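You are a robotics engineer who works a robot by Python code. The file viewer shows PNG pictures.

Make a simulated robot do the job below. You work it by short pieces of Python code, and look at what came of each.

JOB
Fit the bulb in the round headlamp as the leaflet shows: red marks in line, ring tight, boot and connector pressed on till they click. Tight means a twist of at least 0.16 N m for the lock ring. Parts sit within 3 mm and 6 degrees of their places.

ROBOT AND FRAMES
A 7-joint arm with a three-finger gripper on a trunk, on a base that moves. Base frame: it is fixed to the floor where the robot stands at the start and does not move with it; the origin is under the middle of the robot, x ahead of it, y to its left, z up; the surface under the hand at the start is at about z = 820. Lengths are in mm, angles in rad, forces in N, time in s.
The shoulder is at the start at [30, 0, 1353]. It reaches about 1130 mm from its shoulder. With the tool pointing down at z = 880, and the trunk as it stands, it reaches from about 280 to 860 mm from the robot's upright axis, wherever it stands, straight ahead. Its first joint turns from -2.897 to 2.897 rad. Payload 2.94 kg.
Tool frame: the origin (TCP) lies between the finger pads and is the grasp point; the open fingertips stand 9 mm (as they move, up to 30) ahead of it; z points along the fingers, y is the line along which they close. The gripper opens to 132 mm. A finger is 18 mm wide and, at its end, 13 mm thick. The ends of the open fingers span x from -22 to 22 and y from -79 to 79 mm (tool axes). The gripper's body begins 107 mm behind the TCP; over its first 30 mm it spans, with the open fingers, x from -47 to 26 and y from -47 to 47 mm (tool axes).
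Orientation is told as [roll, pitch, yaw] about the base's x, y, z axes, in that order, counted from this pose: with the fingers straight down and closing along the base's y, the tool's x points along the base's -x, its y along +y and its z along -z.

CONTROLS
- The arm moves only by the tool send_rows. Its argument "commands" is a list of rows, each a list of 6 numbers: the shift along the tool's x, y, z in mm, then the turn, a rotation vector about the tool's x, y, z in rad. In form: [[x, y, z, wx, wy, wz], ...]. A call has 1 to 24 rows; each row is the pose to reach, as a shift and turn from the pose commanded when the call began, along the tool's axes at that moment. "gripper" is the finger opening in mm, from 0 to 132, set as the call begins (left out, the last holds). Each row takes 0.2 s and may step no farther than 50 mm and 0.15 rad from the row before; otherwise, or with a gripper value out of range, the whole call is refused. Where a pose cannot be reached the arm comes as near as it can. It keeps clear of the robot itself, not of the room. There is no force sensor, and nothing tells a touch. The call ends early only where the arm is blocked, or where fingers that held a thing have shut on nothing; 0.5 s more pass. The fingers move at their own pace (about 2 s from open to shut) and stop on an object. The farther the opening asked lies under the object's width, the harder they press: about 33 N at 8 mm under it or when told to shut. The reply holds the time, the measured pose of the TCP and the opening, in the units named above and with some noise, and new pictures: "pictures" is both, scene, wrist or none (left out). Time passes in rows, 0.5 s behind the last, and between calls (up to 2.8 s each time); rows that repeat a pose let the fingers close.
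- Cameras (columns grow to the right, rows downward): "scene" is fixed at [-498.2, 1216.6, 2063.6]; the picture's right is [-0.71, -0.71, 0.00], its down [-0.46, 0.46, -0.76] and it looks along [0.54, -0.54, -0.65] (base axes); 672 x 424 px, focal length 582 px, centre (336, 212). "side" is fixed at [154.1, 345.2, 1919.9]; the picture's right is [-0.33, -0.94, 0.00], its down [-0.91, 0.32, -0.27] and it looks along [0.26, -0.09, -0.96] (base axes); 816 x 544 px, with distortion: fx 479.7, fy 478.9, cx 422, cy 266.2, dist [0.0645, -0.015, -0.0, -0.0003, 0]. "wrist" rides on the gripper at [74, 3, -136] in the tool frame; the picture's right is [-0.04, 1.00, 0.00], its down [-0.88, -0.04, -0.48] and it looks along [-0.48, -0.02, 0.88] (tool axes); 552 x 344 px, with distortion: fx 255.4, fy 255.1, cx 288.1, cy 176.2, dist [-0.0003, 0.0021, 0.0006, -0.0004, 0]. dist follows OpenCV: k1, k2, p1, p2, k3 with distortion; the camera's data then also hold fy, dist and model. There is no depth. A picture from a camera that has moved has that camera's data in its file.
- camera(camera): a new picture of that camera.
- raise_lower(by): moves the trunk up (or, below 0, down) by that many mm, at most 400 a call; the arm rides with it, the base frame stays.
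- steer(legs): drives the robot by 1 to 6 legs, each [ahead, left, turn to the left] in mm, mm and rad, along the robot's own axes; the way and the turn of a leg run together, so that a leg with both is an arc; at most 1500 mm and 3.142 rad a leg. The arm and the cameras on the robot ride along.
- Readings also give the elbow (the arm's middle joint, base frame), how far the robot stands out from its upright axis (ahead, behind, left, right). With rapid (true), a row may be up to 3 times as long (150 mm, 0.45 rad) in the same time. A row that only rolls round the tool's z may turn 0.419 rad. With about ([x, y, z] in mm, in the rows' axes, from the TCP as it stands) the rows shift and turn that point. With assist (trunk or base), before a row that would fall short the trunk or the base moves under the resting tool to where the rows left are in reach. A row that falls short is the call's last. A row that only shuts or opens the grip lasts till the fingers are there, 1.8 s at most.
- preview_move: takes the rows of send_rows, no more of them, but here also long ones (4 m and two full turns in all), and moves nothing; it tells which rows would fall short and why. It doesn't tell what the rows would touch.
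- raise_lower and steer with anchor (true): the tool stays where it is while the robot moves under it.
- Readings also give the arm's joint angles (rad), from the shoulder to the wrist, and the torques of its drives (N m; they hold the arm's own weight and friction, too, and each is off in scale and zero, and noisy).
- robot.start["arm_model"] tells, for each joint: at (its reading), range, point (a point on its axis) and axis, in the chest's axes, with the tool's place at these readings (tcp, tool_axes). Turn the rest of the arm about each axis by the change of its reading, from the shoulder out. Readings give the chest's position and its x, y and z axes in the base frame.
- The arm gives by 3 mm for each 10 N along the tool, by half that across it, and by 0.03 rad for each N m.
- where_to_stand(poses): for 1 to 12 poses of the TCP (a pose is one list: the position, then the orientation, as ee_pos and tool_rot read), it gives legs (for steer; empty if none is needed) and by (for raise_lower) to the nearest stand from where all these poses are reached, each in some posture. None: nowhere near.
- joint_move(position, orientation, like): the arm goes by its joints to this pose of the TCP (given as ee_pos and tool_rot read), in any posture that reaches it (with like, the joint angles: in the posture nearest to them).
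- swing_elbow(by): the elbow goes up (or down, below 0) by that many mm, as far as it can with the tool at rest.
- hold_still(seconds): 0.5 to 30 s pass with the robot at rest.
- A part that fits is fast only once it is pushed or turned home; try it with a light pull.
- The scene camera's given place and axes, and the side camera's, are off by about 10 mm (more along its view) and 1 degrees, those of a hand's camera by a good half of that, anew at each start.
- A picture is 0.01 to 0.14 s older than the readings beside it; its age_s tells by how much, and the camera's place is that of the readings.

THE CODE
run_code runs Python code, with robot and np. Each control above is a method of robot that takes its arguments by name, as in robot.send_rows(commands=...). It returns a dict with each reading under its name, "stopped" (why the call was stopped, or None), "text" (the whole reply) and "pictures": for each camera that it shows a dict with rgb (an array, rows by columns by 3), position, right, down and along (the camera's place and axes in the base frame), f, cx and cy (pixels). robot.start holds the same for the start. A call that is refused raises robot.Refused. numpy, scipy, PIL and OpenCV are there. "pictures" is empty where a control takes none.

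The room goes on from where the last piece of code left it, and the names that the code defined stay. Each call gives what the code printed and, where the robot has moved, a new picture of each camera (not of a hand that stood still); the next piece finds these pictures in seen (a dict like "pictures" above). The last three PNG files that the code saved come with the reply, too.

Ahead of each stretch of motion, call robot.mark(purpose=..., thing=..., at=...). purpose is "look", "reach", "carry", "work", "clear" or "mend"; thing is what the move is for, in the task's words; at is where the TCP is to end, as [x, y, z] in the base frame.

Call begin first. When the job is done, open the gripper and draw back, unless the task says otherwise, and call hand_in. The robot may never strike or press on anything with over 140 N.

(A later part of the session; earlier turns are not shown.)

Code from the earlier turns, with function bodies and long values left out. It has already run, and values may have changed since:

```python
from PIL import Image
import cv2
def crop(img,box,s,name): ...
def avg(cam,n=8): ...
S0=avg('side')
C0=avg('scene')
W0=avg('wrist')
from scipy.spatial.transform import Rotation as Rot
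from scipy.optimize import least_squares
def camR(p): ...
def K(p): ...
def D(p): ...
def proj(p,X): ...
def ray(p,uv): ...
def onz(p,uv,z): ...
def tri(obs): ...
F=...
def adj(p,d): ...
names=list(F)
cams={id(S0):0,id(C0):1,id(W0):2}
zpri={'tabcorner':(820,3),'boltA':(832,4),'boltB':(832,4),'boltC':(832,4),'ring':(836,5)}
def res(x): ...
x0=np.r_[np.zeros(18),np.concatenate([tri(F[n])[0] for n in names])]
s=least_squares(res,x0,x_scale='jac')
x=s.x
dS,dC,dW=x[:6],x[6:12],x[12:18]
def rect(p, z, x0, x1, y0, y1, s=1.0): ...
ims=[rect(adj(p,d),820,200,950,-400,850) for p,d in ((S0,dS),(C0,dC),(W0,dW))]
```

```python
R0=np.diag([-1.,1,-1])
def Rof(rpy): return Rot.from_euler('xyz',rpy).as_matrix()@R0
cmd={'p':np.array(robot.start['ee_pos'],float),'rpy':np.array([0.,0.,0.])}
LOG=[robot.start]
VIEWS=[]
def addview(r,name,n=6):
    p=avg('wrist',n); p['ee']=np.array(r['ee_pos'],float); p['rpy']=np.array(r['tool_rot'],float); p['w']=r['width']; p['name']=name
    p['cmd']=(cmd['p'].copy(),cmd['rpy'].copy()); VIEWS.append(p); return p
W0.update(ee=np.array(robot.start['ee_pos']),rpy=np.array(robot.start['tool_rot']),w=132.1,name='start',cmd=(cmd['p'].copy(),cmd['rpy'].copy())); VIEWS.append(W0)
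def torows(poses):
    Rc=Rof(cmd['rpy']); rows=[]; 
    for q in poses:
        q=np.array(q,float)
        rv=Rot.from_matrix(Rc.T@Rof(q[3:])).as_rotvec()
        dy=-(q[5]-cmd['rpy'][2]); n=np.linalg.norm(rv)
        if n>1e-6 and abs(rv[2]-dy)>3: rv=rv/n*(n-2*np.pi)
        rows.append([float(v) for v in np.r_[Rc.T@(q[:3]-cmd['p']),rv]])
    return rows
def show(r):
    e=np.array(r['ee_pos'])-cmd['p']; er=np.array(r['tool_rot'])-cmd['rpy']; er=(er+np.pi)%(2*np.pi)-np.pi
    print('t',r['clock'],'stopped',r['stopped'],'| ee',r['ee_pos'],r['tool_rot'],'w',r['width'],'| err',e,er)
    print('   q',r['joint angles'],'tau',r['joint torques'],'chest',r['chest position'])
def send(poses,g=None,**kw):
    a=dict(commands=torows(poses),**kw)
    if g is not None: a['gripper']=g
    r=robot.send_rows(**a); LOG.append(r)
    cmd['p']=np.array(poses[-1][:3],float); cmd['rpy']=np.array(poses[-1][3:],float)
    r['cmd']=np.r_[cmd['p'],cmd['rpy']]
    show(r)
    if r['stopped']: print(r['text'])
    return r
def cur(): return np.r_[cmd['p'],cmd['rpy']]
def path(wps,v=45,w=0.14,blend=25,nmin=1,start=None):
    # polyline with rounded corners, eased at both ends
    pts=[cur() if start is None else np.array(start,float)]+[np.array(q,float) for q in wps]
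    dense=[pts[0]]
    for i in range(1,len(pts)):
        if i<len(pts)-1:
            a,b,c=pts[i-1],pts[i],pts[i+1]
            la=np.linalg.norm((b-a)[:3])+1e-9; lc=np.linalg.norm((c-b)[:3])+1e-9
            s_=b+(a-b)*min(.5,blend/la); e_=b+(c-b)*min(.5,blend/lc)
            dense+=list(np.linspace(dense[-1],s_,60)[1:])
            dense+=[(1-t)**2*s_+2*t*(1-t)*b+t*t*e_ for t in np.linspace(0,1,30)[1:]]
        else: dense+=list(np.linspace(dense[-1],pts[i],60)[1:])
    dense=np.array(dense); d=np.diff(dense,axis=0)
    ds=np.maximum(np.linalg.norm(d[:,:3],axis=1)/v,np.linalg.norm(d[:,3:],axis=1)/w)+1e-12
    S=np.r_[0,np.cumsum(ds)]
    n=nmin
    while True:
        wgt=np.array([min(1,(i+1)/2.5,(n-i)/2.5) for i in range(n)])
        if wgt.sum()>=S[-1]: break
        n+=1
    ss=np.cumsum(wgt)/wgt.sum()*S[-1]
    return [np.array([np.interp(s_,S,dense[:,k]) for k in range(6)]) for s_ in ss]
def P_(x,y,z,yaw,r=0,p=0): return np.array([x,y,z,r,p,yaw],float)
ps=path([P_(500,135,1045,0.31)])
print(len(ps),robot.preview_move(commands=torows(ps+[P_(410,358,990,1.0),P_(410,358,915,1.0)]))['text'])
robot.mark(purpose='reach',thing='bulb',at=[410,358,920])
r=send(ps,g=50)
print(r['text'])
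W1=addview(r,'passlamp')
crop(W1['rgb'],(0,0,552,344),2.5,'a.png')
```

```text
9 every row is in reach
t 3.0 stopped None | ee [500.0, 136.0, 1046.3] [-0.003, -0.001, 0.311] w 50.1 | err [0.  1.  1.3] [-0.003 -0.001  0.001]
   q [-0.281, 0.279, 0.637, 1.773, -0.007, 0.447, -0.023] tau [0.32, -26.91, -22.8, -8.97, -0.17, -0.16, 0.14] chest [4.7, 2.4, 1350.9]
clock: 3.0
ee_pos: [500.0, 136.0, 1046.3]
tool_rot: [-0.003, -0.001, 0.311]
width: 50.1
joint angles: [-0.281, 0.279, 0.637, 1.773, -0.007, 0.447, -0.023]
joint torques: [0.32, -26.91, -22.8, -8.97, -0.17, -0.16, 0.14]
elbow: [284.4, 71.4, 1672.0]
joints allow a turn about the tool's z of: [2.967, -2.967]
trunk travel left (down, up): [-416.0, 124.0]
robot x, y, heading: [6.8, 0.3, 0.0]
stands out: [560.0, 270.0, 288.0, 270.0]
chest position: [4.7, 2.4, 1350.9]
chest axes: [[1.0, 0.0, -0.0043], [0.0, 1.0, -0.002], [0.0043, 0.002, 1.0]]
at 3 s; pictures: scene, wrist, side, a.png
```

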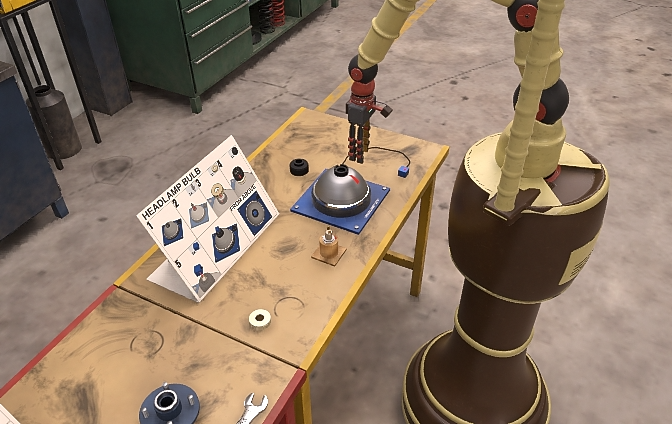

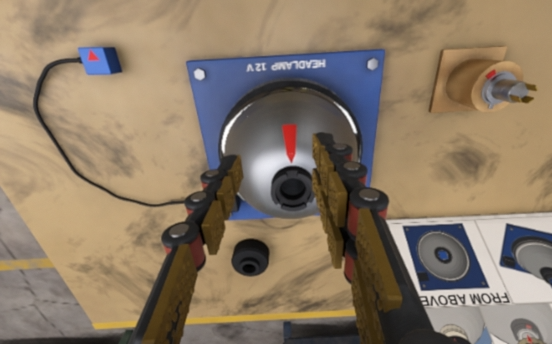

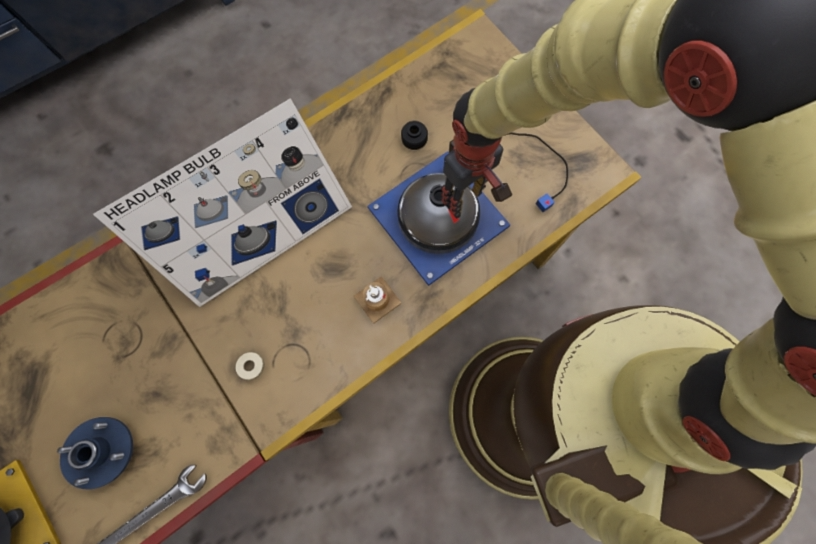

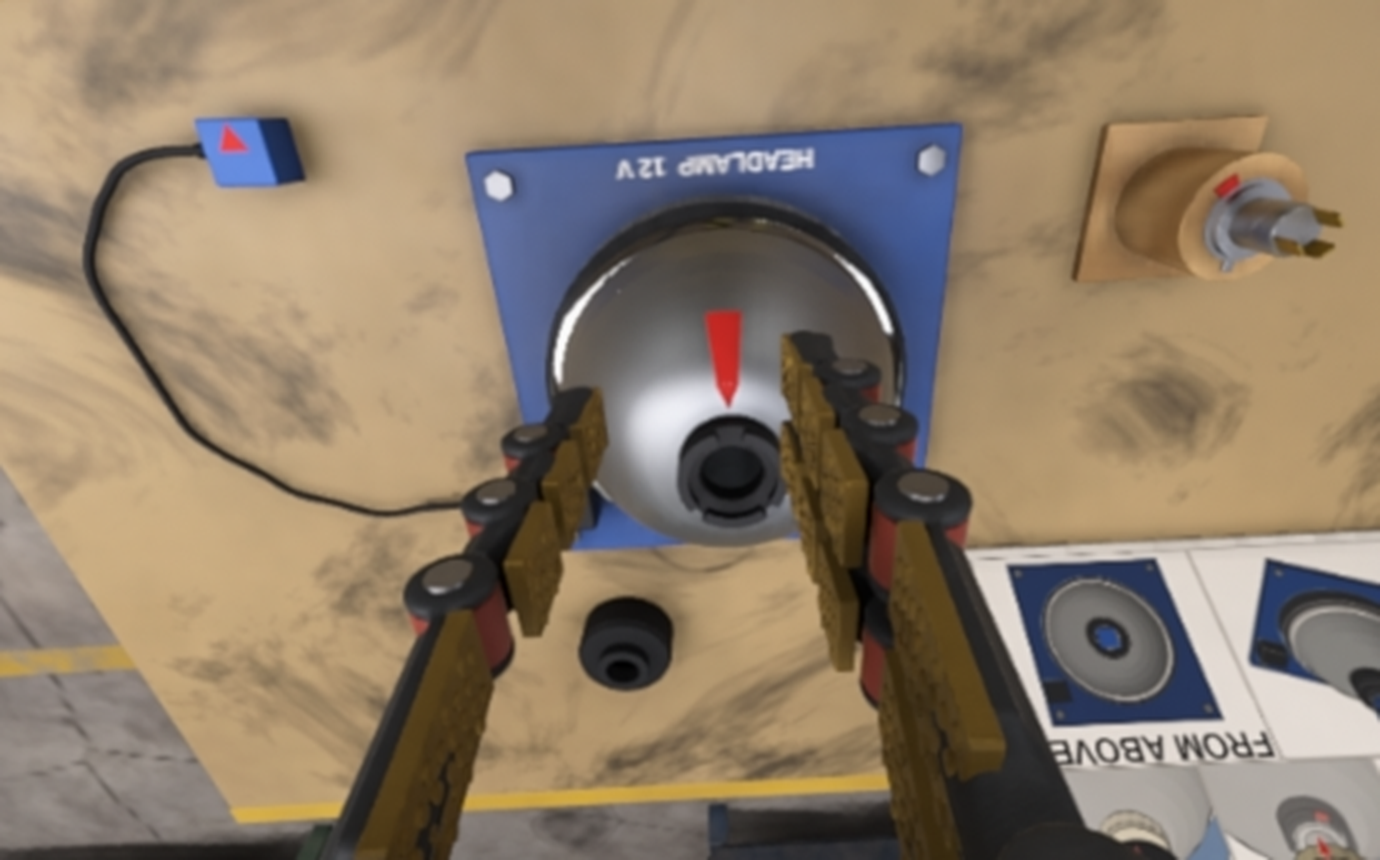

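```python
S1=avg('side',4);C1=avg('scene',4)
def zoom(p,box,s,name,gamma=1.0,lines=(),pts=()):
    img=(255*(p['rgb']/255.)**gamma).astype(np.uint8)
    im=Image.fromarray(img).crop(box); im=np.array(im.resize((int(im.width*s),int(im.height*s)),Image.BICUBIC))
    cols=[(0,255,0),(0,255,255),(255,0,255),(255,255,0),(255,128,0)]
    for i,L in enumerate(lines):
        uv=(proj(p,L)-box[:2])*s
        cv2.polylines(im,[np.round((uv-.5)*16).astype(np.int32)],False,cols[i%5],1,cv2.LINE_AA,4)
    for X in pts:
        uv=(proj(p,X)[0]-box[:2])*s
        cv2.drawMarker(im,tuple(int(v) for v in uv),(255,0,0),cv2.MARKER_CROSS,10,1)
    if name: Image.fromarray(im).save(name)
    return im
zoom(W1,(210,110,350,230),10,'a.png',0.6)
zoom(W1,(420,35,552,125),10,'b.png')
zoom(C1,(315,115,395,200),12,'c.png',0.7)
```

```text
at 3 s; pictures: a.png, b.png, c.png
```

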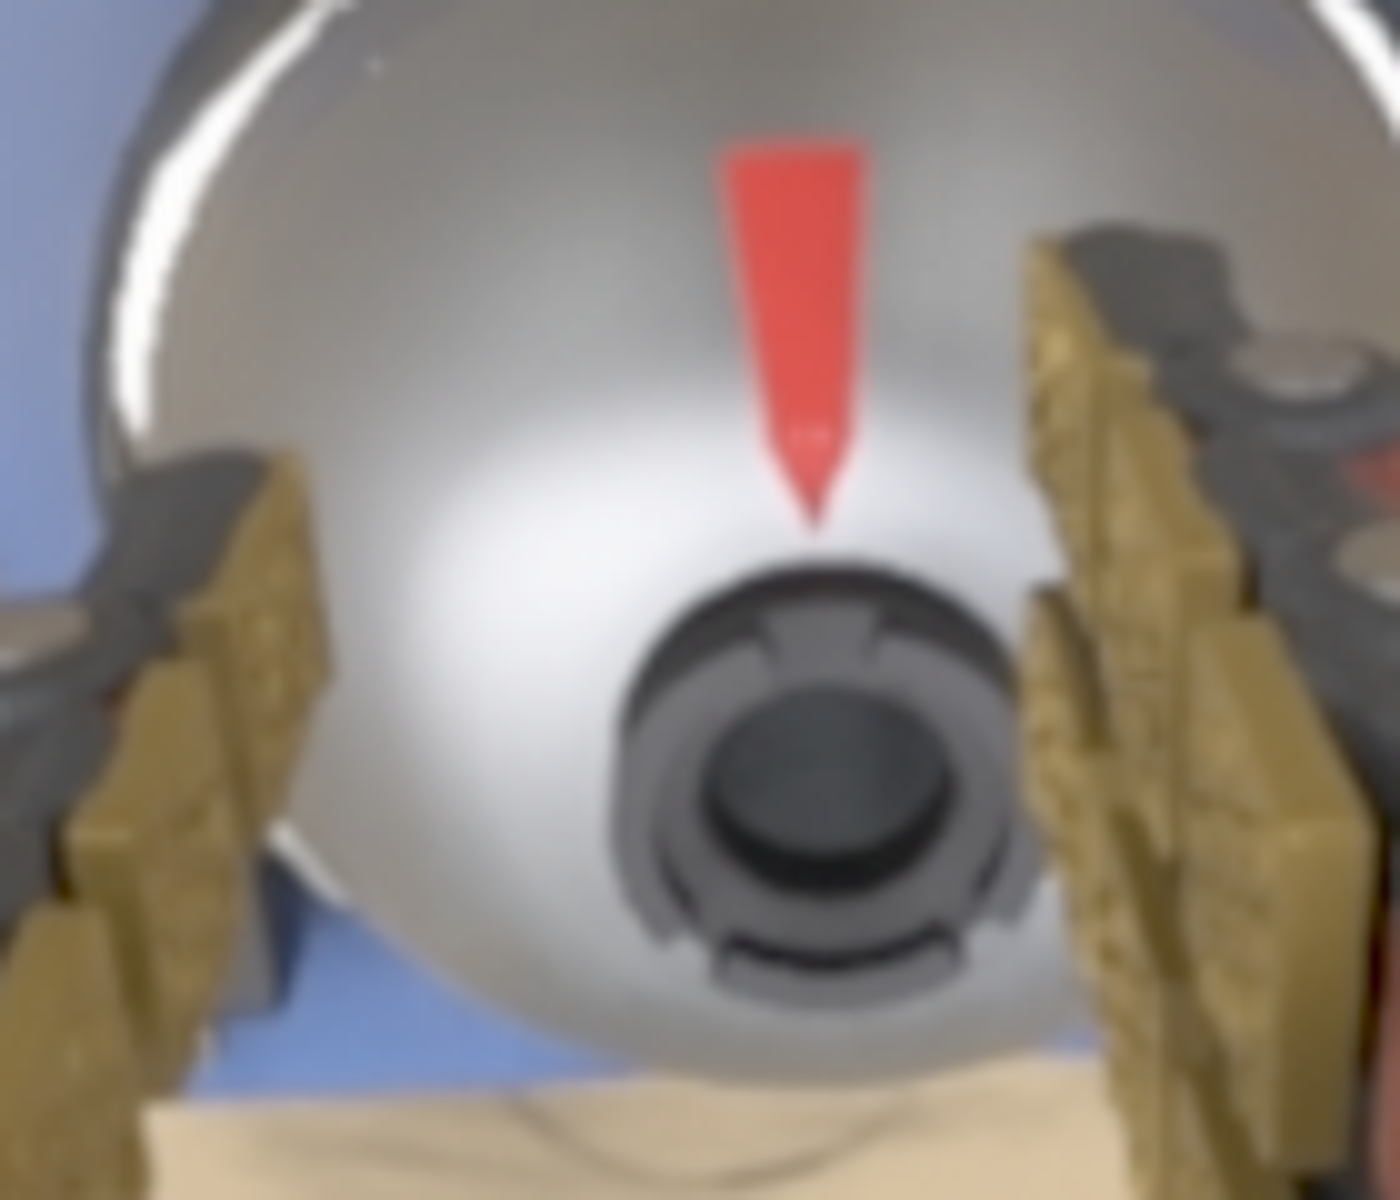

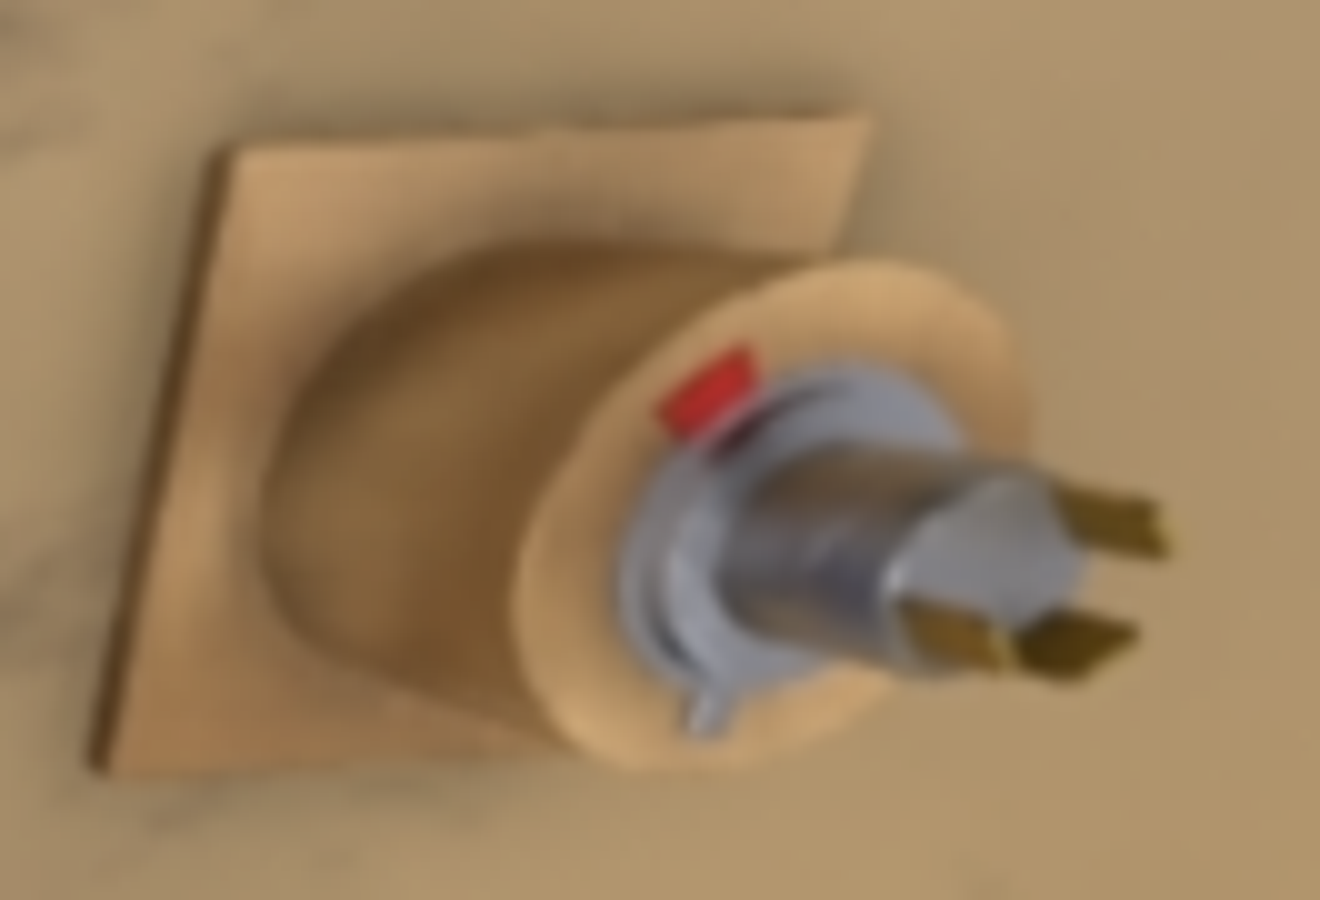

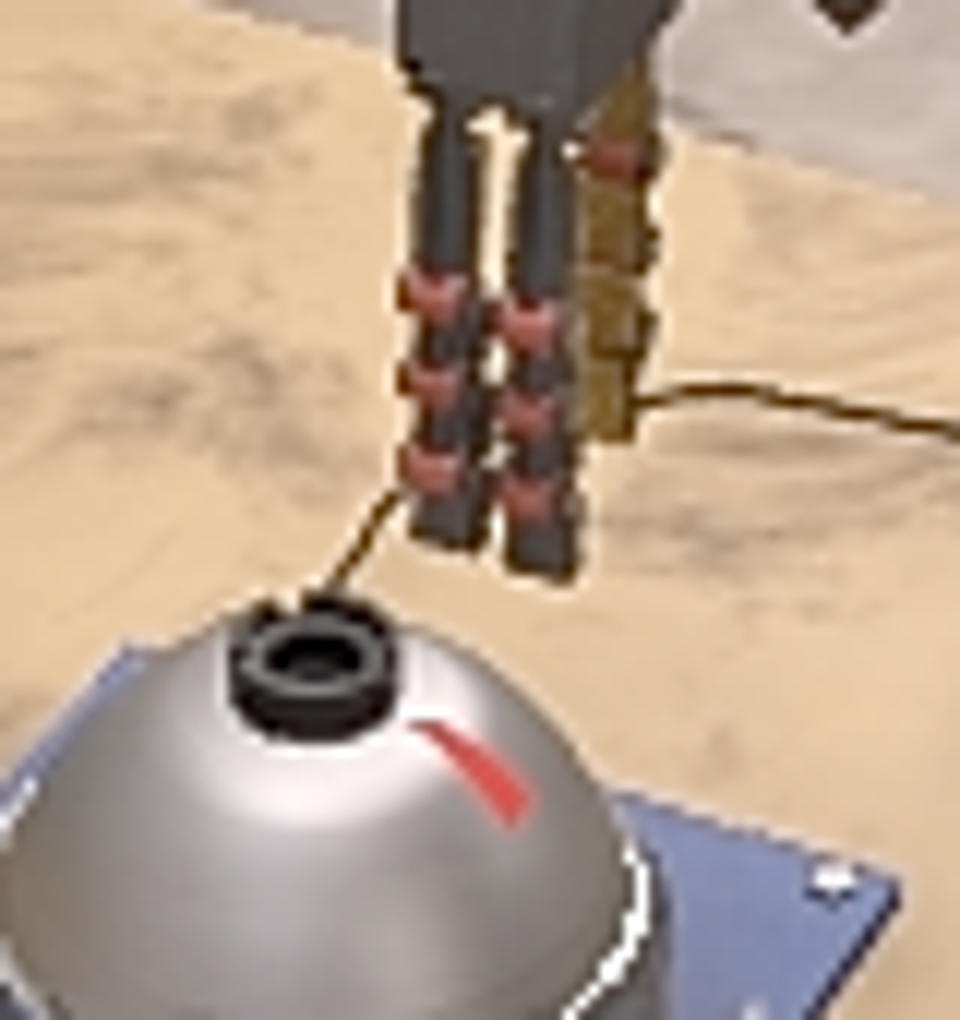

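```python
for v in VIEWS:
    R=Rof(v['rpy']); print(R.T@(v['position']-v['ee']), Rot.from_matrix(R.T@camR(v)).as_rotvec()*1000)
S0['name']='side';C0['name']='scene'
CAL={'side':dS,'scene':dC,'he':dW,'zt':820.,'n':{}}
def cal(v,CALx=None):
    c=CALx or CAL
    if v['rgb'].shape[0]==544: return adj(v,c['side'])
    if v['rgb'].shape[0]==424: return adj(v,c['scene'])
    q=adj(v,c['he']); n=c['n'].get(v['name'])
    if n is not None:
        Rn=Rot.from_rotvec(n[3:]).as_matrix()
        q['position']=v['ee']+n[:3]+Rn@(q['position']-v['ee'])
        q['right'],q['down'],q['along']=(Rn@camR(q)).T
    return q
BX=(200,1100,-400,850)
def circ(c,r,z=None,n=72,a0=0,a1=2*np.pi):
    a=np.linspace(a0,a1,n); return np.c_[c[0]+r*np.cos(a),c[1]+r*np.sin(a),np.full(n,c[2] if z is None else z)]
def hullmask(p,X,m):
    Xc=(X-p['position'])@camR(p); X=X[Xc[:,2]>15]
    if len(X)<3: return
    q=dict(p); q['dist']=np.zeros(5) if p['rgb'].shape[0]==344 else D(p)
    uv=np.clip(proj(q,X),-5000,5000).astype(np.int32); cv2.fillConvexPoly(m,cv2.convexHull(uv),0)
th=np.radians(18); ex=np.array([np.cos(th),np.sin(th),0]); ey=np.array([-np.sin(th),np.cos(th),0])
def sq(c,h,z): return np.array([np.r_[c[:2],z]+a*h*ex+b*h*ey for a,b in ((1,1),(1,-1),(-1,-1),(-1,1),(1,1))])
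OBS=[np.r_[sq([562,154],135,820),sq([562,154],135,835)],np.r_[circ([562,154],105,830),circ([562,154],100,890),circ([562,154],40,1010)],
 np.r_[sq([410,358],48,820),circ([410,358],35,885),circ([410,358],18,935)],np.r_[circ([357,667],45,820),circ([357,667],45,840)],np.r_[circ([786,141],45,820),circ([786,141],45,865)],np.r_[circ([505,-104],32,820),circ([505,-104],32,850)],
 np.array([[515,750,820],[645,335,820],[800,390,820],[670,810,820],[640,800,1060],[780,380,1060]])]
def prep(v):
    p=cal(v); rgb=v['rgb'].astype(np.float32)
    hsv=cv2.cvtColor(v['rgb'],cv2.COLOR_RGB2HSV)
    m=((hsv[...,1]<135)&(hsv[...,2]>70)).astype(np.uint8)*255
    m=cv2.erode(m,np.ones((7,7) if v['rgb'].shape[0]==344 else (3,3),np.uint8))
    for X in OBS: hullmask(p,X,m)
    if 'ee' in v:
        R=Rof(v['rpy']); h=v['w']/2
        for sg,xw in((1,26),(-1,14)):
            X=np.array([[a*xw,sg*b,c] for a in(-1,1) for b,c in((h-4,34),(h+18,34),(h-4,-60),(h+22,-60))]); hullmask(p,v['ee']+X@R.T,m)
            X=np.array([[a*xw,sg*b,c] for a in(-1,1) for b,c in((10,-110),(45,-110),(h-4,-45),(h+22,-45))]); hullmask(p,v['ee']+X@R.T,m)
        if v.get('held'): hullmask(p,v['ee']+np.r_[circ([0,0],v['held'],-15),circ([0,0],v['held'],45),circ([0,0],14,85)]@R.T,m)
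    m[:2]=0;m[-2:]=0;m[:,:2]=0;m[:,-2:]=0
    q=dict(p); q['rgb']=np.log(rgb[...,0]+5); g=rect(q,CAL['zt'],*BX)
    q['rgb']=m; M=rect(q,CAL['zt'],*BX)>250
    xs=np.arange(BX[1],BX[0],-1.); ys=np.arange(BX[3],BX[2],-1.); XX,YY=np.meshgrid(xs,ys,indexing='ij')
    a=(XX-500)*ex[0]+(YY+360)*ex[1]; b=(XX-500)*ey[0]+(YY+360)*ey[1]
    M&=(a>30)&(a<570)&(b>15)&(b<1080)
    dist=np.sqrt((XX-p['position'][0])**2+(YY-p['position'][1])**2+(820-p['position'][2])**2)
    M&=(p['position'][2]-820)/dist>0.5
    Mf=M.astype(np.float32)
    bl=lambda s_: cv2.GaussianBlur(g*Mf,(0,0),s_)/(cv2.GaussianBlur(Mf,(0,0),s_)+1e-6)
    return p,((bl(1.5)-bl(8))*Mf).astype(np.float32),M
def match(A,B,h=20,sr=8,step=22):
    pa,ga,Ma=A;pb,gb,Mb=B
    ok=(cv2.erode(Ma.astype(np.uint8),np.ones((2*h+1,)*2))&cv2.erode(Mb.astype(np.uint8),np.ones((2*h+5,)*2)))>0
    out=[]
    for i in range(h+sr,ga.shape[0]-h-sr,step):
        for j in range(h+sr,ga.shape[1]-h-sr,step):
            if not ok[i,j]: continue
            t=ga[i-h:i+h+1,j-h:j+h+1]
            if t.std()<0.008: continue
            c=cv2.matchTemplate(gb[i-h-sr:i+h+sr+1,j-h-sr:j+h+sr+1],t,cv2.TM_CCOEFF_NORMED)
            a,b=np.unravel_index(c.argmax(),c.shape)
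            if c[a,b]<0.9 or a in(0,2*sr) or b in(0,2*sr): continue
            H=-np.array([[c[a+1,b]-2*c[a,b]+c[a-1,b],(c[a+1,b+1]+c[a-1,b-1]-c[a+1,b-1]-c[a-1,b+1])/4],[0,c[a,b+1]-2*c[a,b]+c[a,b-1]]]);H[1,0]=H[0,1]
            if np.linalg.eigvalsh(H)[0]<0.025: continue
            d=np.linalg.solve(H,[(c[a+1,b]-c[a-1,b])/2,(c[a,b+1]-c[a,b-1])/2])
            Xa=[BX[1]-i,BX[3]-j,CAL['zt']]; Xb=[BX[1]-(i+a-sr+d[0]),BX[3]-(j+b-sr+d[1]),CAL['zt']]
            out.append(np.r_[proj(pa,Xa)[0],proj(pb,Xb)[0]])
    return np.array(out)
MATCH={}
def rematch(only=None,sr=8):
    vs=[S0,C0]+[v for v in VIEWS if not v.get('skip')]; pr=[prep(v) for v in vs]
    for i in range(len(vs)):
        for j in range(i+1,len(vs)):
            if only and vs[j]['name'] not in only: continue
            m=match(pr[i],pr[j],sr=sr)
            if len(m)>3: MATCH[(vs[i]['name'],vs[j]['name'])]=m
MAN={'boltA':{'side':(502,222.8),'scene':(384.25,188.1),'start':(394.8,71.4),'passlamp':(199.6,74.4)},
'boltB':{'side':(430,275.4),'scene':(356.5,226.9),'start':(531.6,18.4),'passlamp':(372.8,63.8)},
'redtip':{'side':(447.6,206),'scene':(348.6,175.2),'start':(507.8,107.6),'passlamp':(291.5,163.6)}}
SIGN=np.array([.3,.3,.3,.0015,.0015,.0015])
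EXTRA=[]
def BA(verbose=True):
    vs={v['name']:v for v in [S0,C0]+VIEWS if not v.get('skip')}; wn=[n for n in vs if n not in('side','scene')]; mn=list(MAN)
    nrm={}
    def nn(v,uv):
        n=cv2.undistortPoints(np.ascontiguousarray(uv).reshape(-1,1,2),K(v),D(v)).reshape(-1,2); return np.c_[n,np.ones(len(n))]
    for k,m in MATCH.items(): nrm[k]=(nn(vs[k[0]],m[:,:2]),nn(vs[k[1]],m[:,2:]))
    def un(x): return {'side':x[:6],'scene':x[6:12],'he':x[12:18],'zt':x[18],'n':{n:x[19+6*i:25+6*i] for i,n in enumerate(wn)}}
    o=19+6*len(wn)
    def f(x,rep=False):
        c=un(x); ps={n:cal(v,c) for n,v in vs.items()}; Rs={n:camR(p) for n,p in ps.items()}
        r=[x[:3]/10,x[3:6]/.015,x[6:9]/10,x[9:12]/.015,x[12:15]/4,x[15:18]/.008,[(x[18]-820)/3]]
        r+=[c['n'][n]/SIGN for n in wn]
        for k,(a,b) in nrm.items():
            Q=[]
            for n,u in zip(k,(a,b)):
                d=u@Rs[n].T; Q.append((ps[n]['position']+d*((c['zt']-ps[n]['position'][2])/d[:,2])[:,None])[:,:2])
            e=Q[0]-Q[1]; sg=2.0 if 'scene' in k else 1.0 if 'side' in k else 0.7
            if rep and verbose>1: print(k,len(e),np.sqrt((e**2).mean()).round(2))
            e=e/np.sqrt(np.sqrt(1+(e/sg)**2))
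            r.append(e.ravel()/sg)
        for i,n in enumerate(mn):
            X=x[o+3*i:o+3*i+3]; e=np.array([proj(ps[a],X)[0]-uv for a,uv in MAN[n].items()])
            if rep: print(n,X,np.abs(e).max().round(2))
            r.append(e.ravel()/0.5)
        for fn in EXTRA: r.append(fn(c))
        return np.concatenate(r)
    x0=np.r_[CAL['side'],CAL['scene'],CAL['he'],CAL['zt'],np.concatenate([CAL['n'].get(n,np.zeros(6)) for n in wn]),np.concatenate([tri([(cal(vs[a]),uv) for a,uv in MAN[n].items()])[0] for n in mn])]
    s=least_squares(f,x0,x_scale='jac',max_nfev=12); CAL.update(un(s.x))
    sd=np.sqrt(np.diag(np.linalg.inv(s.jac.T@s.jac)))
    if verbose:
        f(s.x,True); print('he',CAL['he'][:3],CAL['he'][3:]*1e3,'sd',sd[12:15],sd[15:18]*1e3,'zt',CAL['zt'],sd[18])
        for n in wn: print('  ',n,CAL['n'][n][:3],CAL['n'][n][3:]*1e3)
rematch();BA(False);rematch();BA(2)
p=cal(W1)
for z in (880,884): print('flange',onz(p,(420+80.5,35+52.5),z),'tab',onz(p,(420+71,35+39.3),z))
print(tri([(p,(491,74.3)),(cal(S0),(384.3,296.2)),(cal(C0),(335.7,237.6))]))
```

```text
[  74.109    2.536 -136.376] [-383.606 -400.087 1576.539]
[  74.785    2.771 -135.984] [-383.053 -399.732 1578.501]
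('side', 'scene') 67 0.14
('side', 'start') 38 0.1
('side', 'passlamp') 41 0.1
('scene', 'start') 26 0.18
('scene', 'passlamp') 35 0.18
('start', 'passlamp') 29 0.09
boltA [486.698  23.15  835.271] 0.32
boltB [418.396 230.152 835.214] 0.2
redtip [531.715 152.604 937.336] 0.2
he [ 0.251 -3.91  -1.622] [10.32  16.862 13.317] sd [3.09  2.927 2.34 ] [2.043 2.253 3.133] zt 819.2908425293598 2.4119807768371624
   start [-0.003  0.083  0.071] [ 1.055 -0.32  -0.599]
   passlamp [ 0.006 -0.083 -0.073] [-0.465  0.446  0.464]
flange [403.938 367.675 880.   ] tab [394.513 348.206 880.   ]
flange [404.199 364.328 884.   ] tab [394.9   345.117 884.   ]
(array([394.714, 346.005, 883.086]), [array([ 0.2, -0. ]), array([ 0.1, -0.1]), array([-0. ,  0.1])])
at 3 s; pictures: none, as the robot has not moved
```

```python
print('prong tip',tri([(p,(420+110.5,35+65.5)),(cal(S0),(370.7,286)),(cal(C0),(328.4,226.7))]))
robot.mark(purpose='reach',thing='bulb',at=[404,365,922])
r=send(path([P_(404,364,980,1.114)]))
W2=addview(r,'overbulb')
zoom(W2,(200,95,360,235),9,'a.png')
rematch(['overbulb']);BA(2)
```

```text
prong tip (array([410.749, 364.127, 929.186]), [array([0.3, 1. ]), array([1.7, 1.2]), array([-1.1, -0.2])])
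t 5.1 stopped None | ee [404.4, 366.0, 982.7] [-0.003, 0.003, 1.121] w 50.1 | err [0.4 2.  2.7] [-0.003  0.003  0.007]
   q [-0.773, 0.445, 0.658, 1.632, -0.007, 0.403, -0.339] tau [0.69, -29.63, -22.82, -8.89, -0.2, -0.3, 0.16] chest [5.0, 6.1, 1352.1]
('side', 'scene') 67 0.15
('side', 'start') 38 0.1
('side', 'passlamp') 41 0.1
('scene', 'start') 26 0.18
('scene', 'passlamp') 35 0.18
('start', 'passlamp') 29 0.1
('side', 'overbulb') 11 0.14
('scene', 'overbulb') 10 0.1
('passlamp', 'overbulb') 4 0.08
boltA [488.063  28.068 835.057] 0.31
boltB [418.951 234.973 835.187] 0.22
redtip [532.68  157.767 937.221] 0.2
he [ 4.524 -1.961 -0.634] [10.823 19.05  10.506] sd [1.316 1.617 2.054] [1.734 1.666 2.488] zt 819.0473729027118 2.3784455484242324
   start [-0.08   0.12   0.079] [ 1.233 -0.227 -0.294]
   passlamp [ 0.156 -0.111 -0.061] [-0.804  0.075  0.46 ]
   overbulb [-0.072 -0.015 -0.019] [-0.109  0.275 -0.226]
at 5 s; pictures: scene, wrist, side, a.png
```

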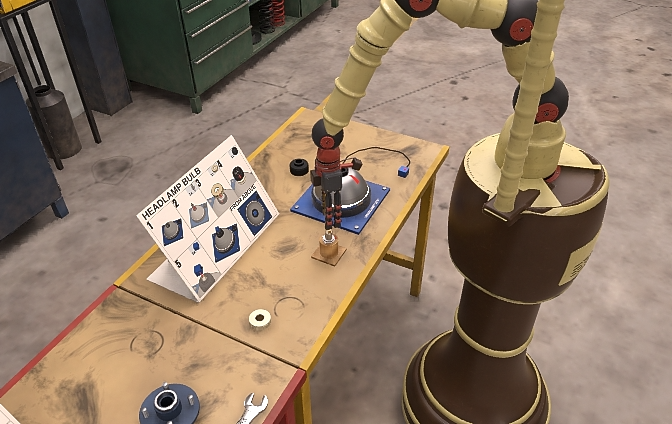

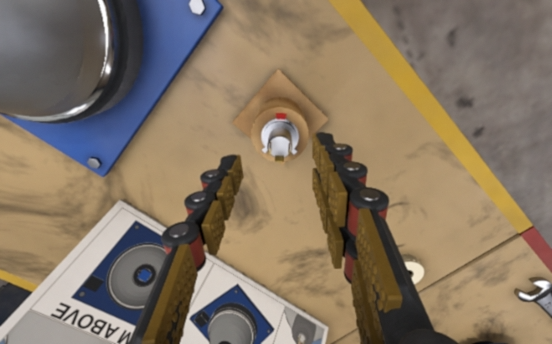

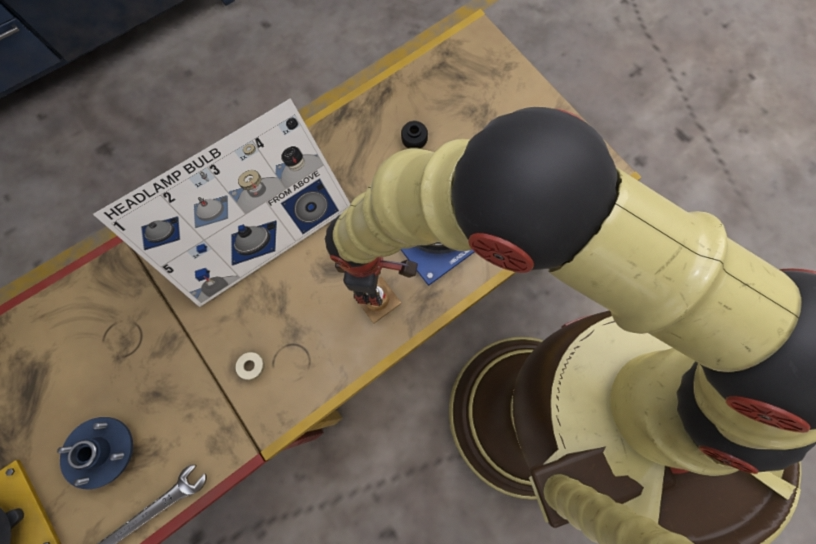

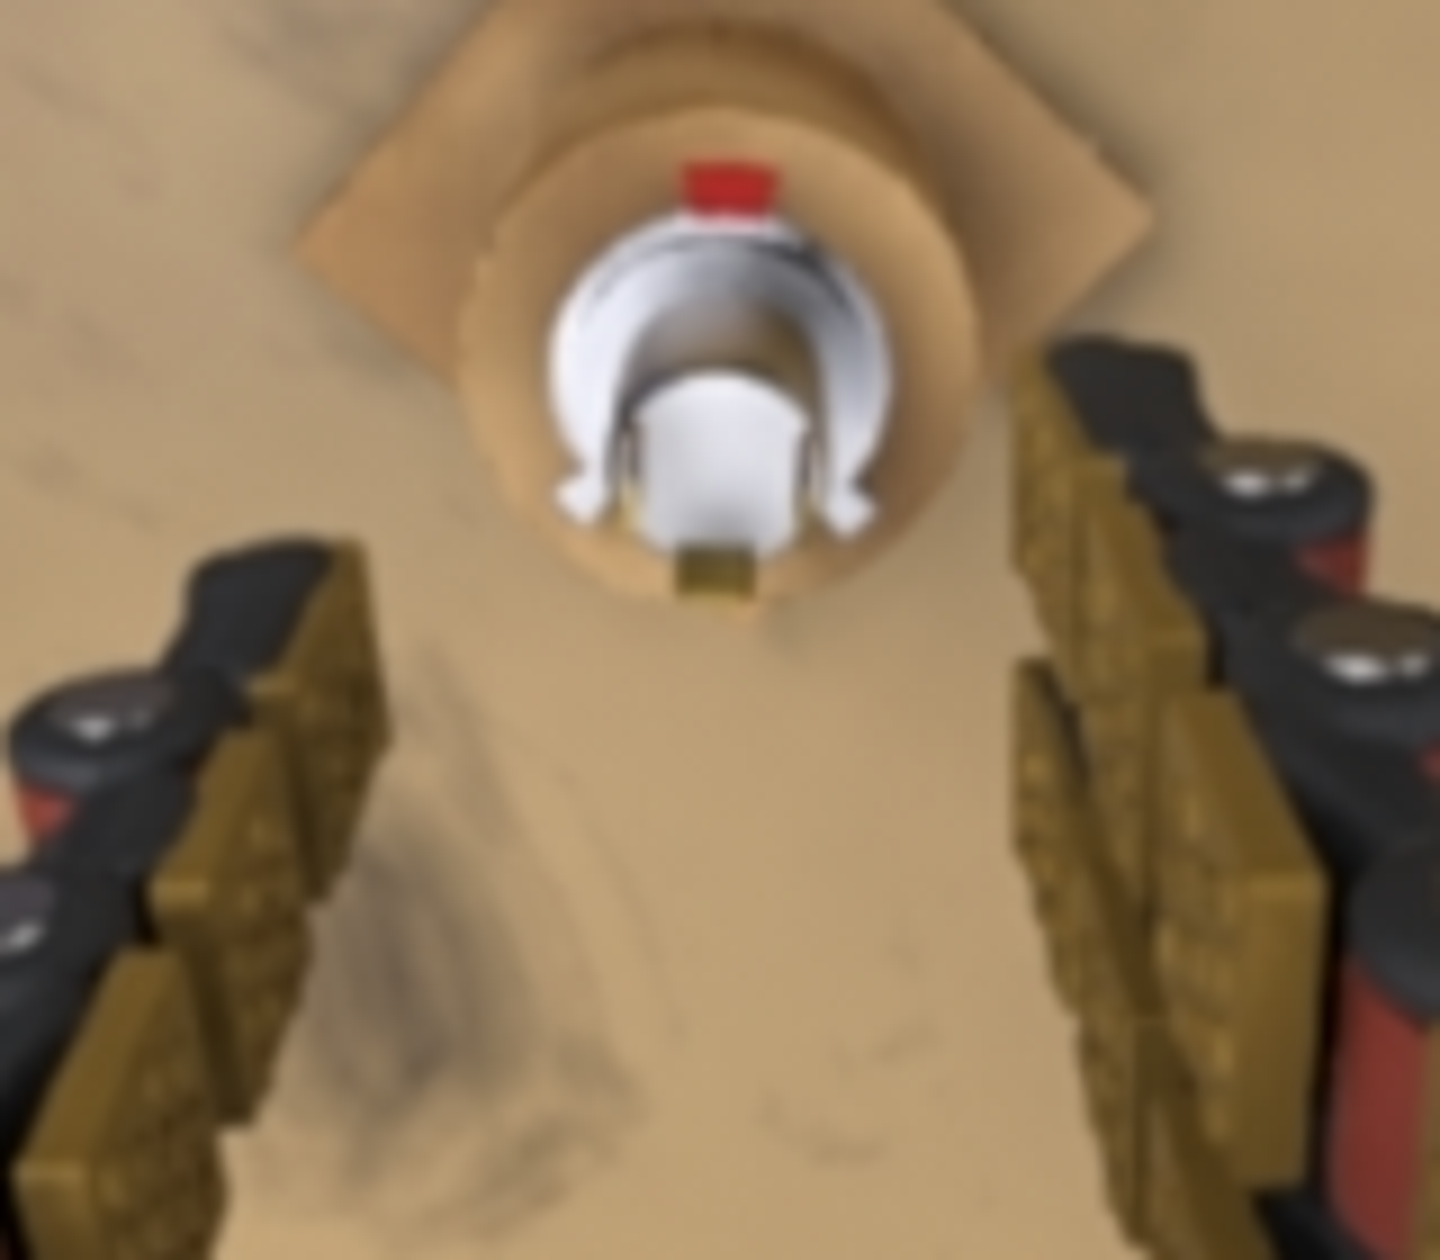

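```python
a=zoom(W0,(135,160,195,225),12,None,0.7); b=zoom(W0,(360,130,420,230),12,None,0.7)
Image.fromarray(a).save('a.png');Image.fromarray(b).save('b.png')
zoom(W2,(70,0,240,190),7,'c.png')
```

```text
at 5 s; pictures: a.png, b.png, c.png
```

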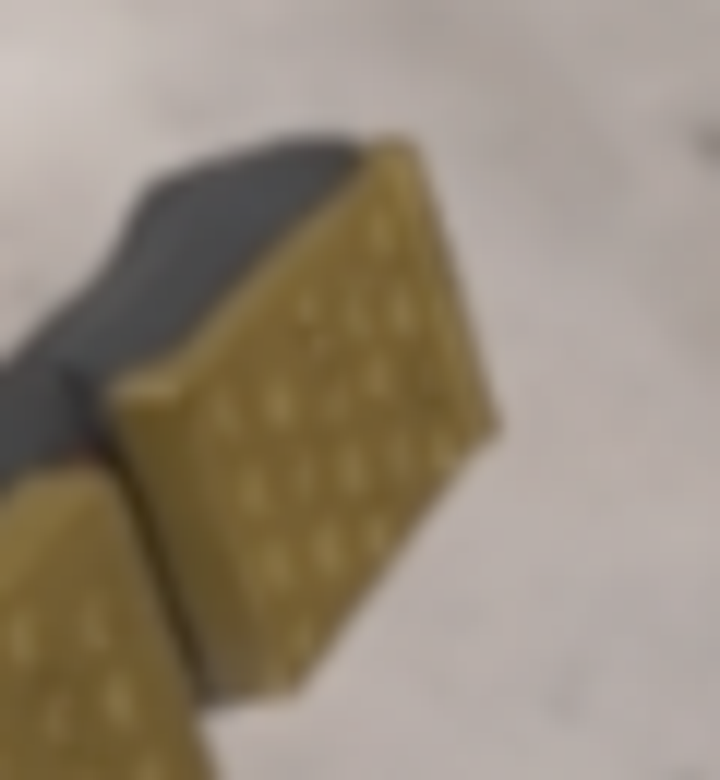

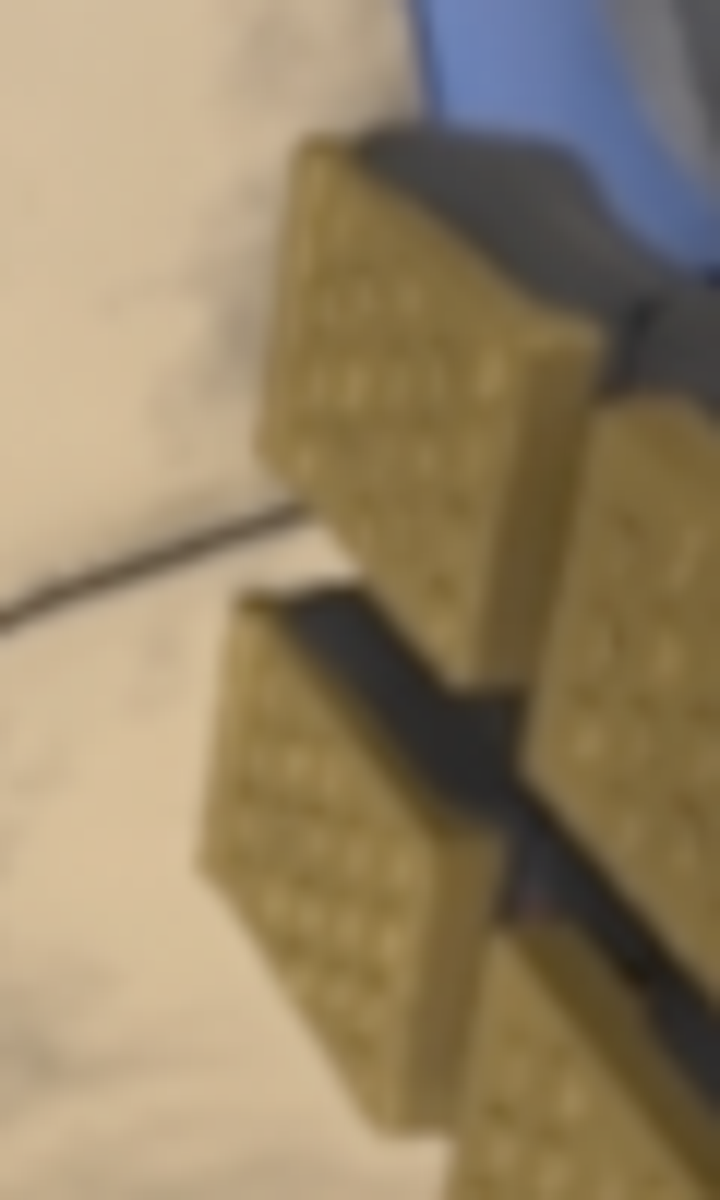

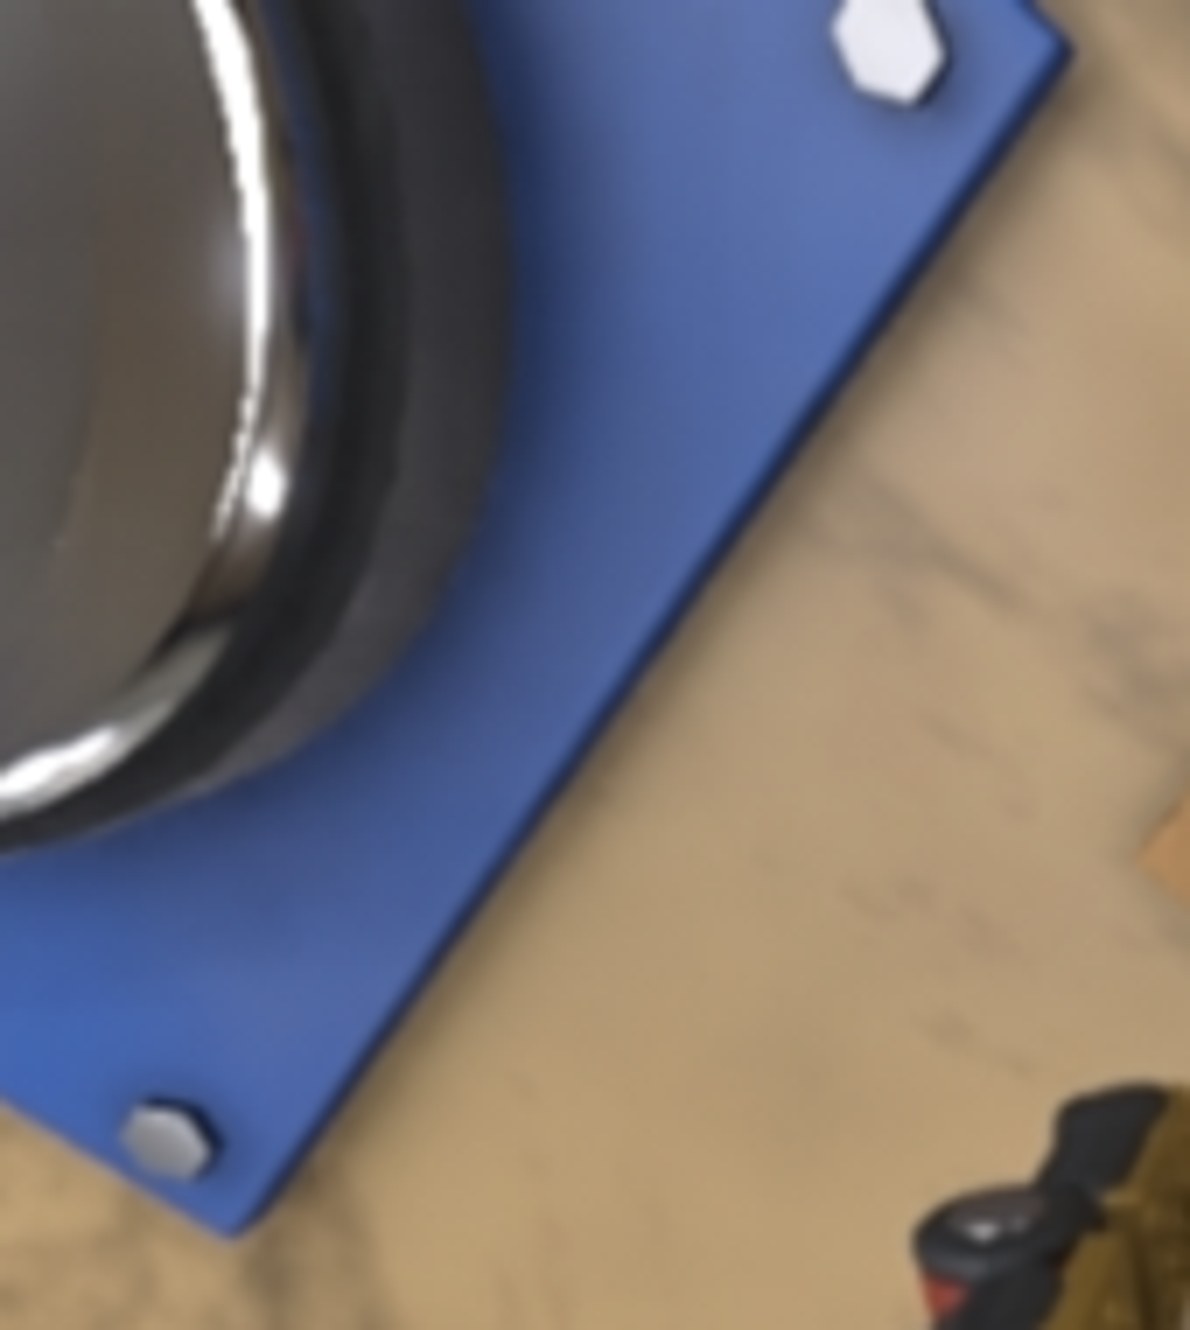

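```python
for v in VIEWS:
    R=Rof(v['rpy']); print(R.T@(v['position']-v['ee']), Rot.from_matrix(R.T@camR(v)).as_rotvec()*1000)
def toolcam(v=None,c=None):
    q=dict(v or W0)
    q['position']=np.mean([Rof(u['rpy']).T@(u['position']-u['ee']) for u in VIEWS],0)
    Rm=Rot.from_matrix([Rof(u['rpy']).T@camR(u) for u in VIEWS]).mean().as_matrix()
    q['right'],q['down'],q['along']=Rm.T
    return adj(q,(c or CAL)['he'])
def Z(o,s,*pts): return np.array(o)+np.array(pts,float).reshape(-1,2)/s
T132=np.r_[Z((135,160),12,(412,134),(502,432)),Z((360,130),12,(297,132),(254,458),(235,592),(195,868))]
T50=Z((200,95),9,(360,540),(392,744),(1012,343),(1011,567),(1013,660),(1013,837))
def tips(w,z,hw=9,c=13): return np.array([[hw,-w/2,z],[-hw,-w/2,z],[c+hw,w/2,z],[c-hw,w/2,z],[-c+hw,w/2,z],[-c-hw,w/2,z]])
MAN['boltB']['overbulb']=tuple(Z((70,0),7,(888,42))[0])
MAN['boltC']={'side':(376,206.4),'scene':(296.4,206.75),'overbulb':tuple(Z((70,0),7,(165,1141))[0])}
MAN['tab']={'passlamp':(491,74.3),'side':(384.3,296.2),'scene':(335.7,237.6),'overbulb':tuple(Z((200,95),9,(729,190))[0])}
MAN['h1']={'passlamp':tuple(Z((420,35),10,(108,776))[0]),'overbulb':tuple(Z((200,95),9,(295,252))[0])}
MAN['h2']={'passlamp':tuple(Z((420,35),10,(876,113))[0]),'overbulb':tuple(Z((200,95),9,(1158,217))[0])}
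BA()
tc=toolcam()
print(onz(tc,T132,9)); print(onz(tc,T50,27))
```

```text
[  74.109    2.536 -136.376] [-383.606 -400.087 1576.539]
[  74.785    2.771 -135.984] [-383.053 -399.732 1578.501]
[  76.105    1.356 -136.177] [-383.276 -398.794 1579.228]
boltA [488.17   28.408 835.025] 0.3
boltB [419.184 235.386 835.219] 0.34
redtip [532.756 158.165 937.179] 0.21
boltC [627.121 303.882 833.666] 0.08
tab [394.957 351.432 882.588] 0.15
h1 [455.565 344.393 825.135] 0.06
h2 [355.519 393.134 827.847] 0.08
he [ 4.911 -1.849 -0.634] [10.68  18.978 10.259] sd [1.212 1.588 2.048] [1.715 1.654 2.449] zt 819.0294907465407 2.377061282501884
   start [-0.087  0.122  0.082] [ 1.269 -0.209 -0.25 ]
   passlamp [ 0.17  -0.11  -0.067] [-0.772  0.221  0.626]
   overbulb [-0.078 -0.019 -0.016] [-0.03   0.096 -0.435]
[[  7.864 -67.182   9.   ]
 [-10.567 -67.026   9.   ]
 [ 20.963  66.393   9.   ]
 [  2.667  66.54    9.   ]
 [ -5.45   66.533   9.   ]
 [-23.413  66.467   9.   ]]
[[  8.96  -25.263  27.   ]
 [ -8.784 -25.036  27.   ]
 [ 22.094  24.613  27.   ]
 [  4.042  24.548  27.   ]
 [ -4.     24.71   27.   ]
 [-20.262  24.727  27.   ]]
at 5 s; pictures: none, as the robot has not moved
```

```python
print(W2['position'],W2['right'],W2['along'],W2['age_s'])
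s_=seen['wrist'];print(s_['position'],s_['right'],s_['along'],s_['age_s'])
n_=avg('wrist');print(n_['position'],n_['right'],n_['along'],n_['age_s'])
g=lambda v:cv2.cvtColor(v['rgb'],cv2.COLOR_RGB2GRAY).astype(np.float32)[60:130,220:340]
print(cv2.phaseCorrelate(g(W2),g(n_)))
def FK(r):
    m=robot.start['arm_model']; p=np.array(m['tcp'],float); A=np.array(m['tool_axes']).T
    for i in range(6,-1,-1):
        ax=np.array(m['axis'][i]);ax=ax/np.linalg.norm(ax)
        R=Rot.from_rotvec(ax*(r['joint angles'][i]-m['at'][i])).as_matrix(); c=np.array(m['point'][i]); p=c+R@(p-c); A=R@A
    C=np.array(r['chest axes']).T
    return np.array(r['chest position'])+C@p, Rot.from_matrix(C@A@R0.T).as_euler('xyz')
for r,v in zip(LOG,VIEWS): print(FK(r),r['ee_pos'],r['tool_rot'],v['position']-Rof(v['rpy'])@[74,3,-136],v['cmd'])
```

```text
[ 369.9  298.6 1119.1] [-0.88   0.474 -0.002] [ 0.226  0.416 -0.881] 0.034
[ 369.9  298.6 1119.1] [-0.88   0.474 -0.002] [ 0.226  0.416 -0.881] 0.034
[ 369.9  298.6 1119.1] [-0.88   0.474 -0.002] [ 0.226  0.416 -0.881] 0.034
((0.05674950444695526, 0.014968066336081165), 1.0059807004751982)
(array([ 505.467, -171.182, 1170.234]), array([-0.   , -0.004, -0.001])) [510.8, -171.7, 1166.1] [0.001, 0.003, 0.0] [ 510.692 -172.164 1166.476] (array([ 510.8, -171.7, 1166.1]), array([0., 0., 0.]))
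(array([ 494.07 ,  135.332, 1048.651]), array([-0.005, -0.005,  0.31 ])) [500.0, 136.0, 1046.3] [-0.003, -0.001, 0.311] [ 499.322  135.542 1046.284] (array([ 500.,  135., 1045.]), array([0.  , 0.  , 0.31]))
(array([400.302, 365.209, 986.574]), array([-0.006,  0.001,  1.118])) [404.4, 366.0, 982.7] [-0.003, 0.003, 1.121] [404.965 363.39  982.888] (array([404., 364., 980.]), array([0.   , 0.   , 1.114]))
at 5 s; pictures: none, as the robot has not moved
```

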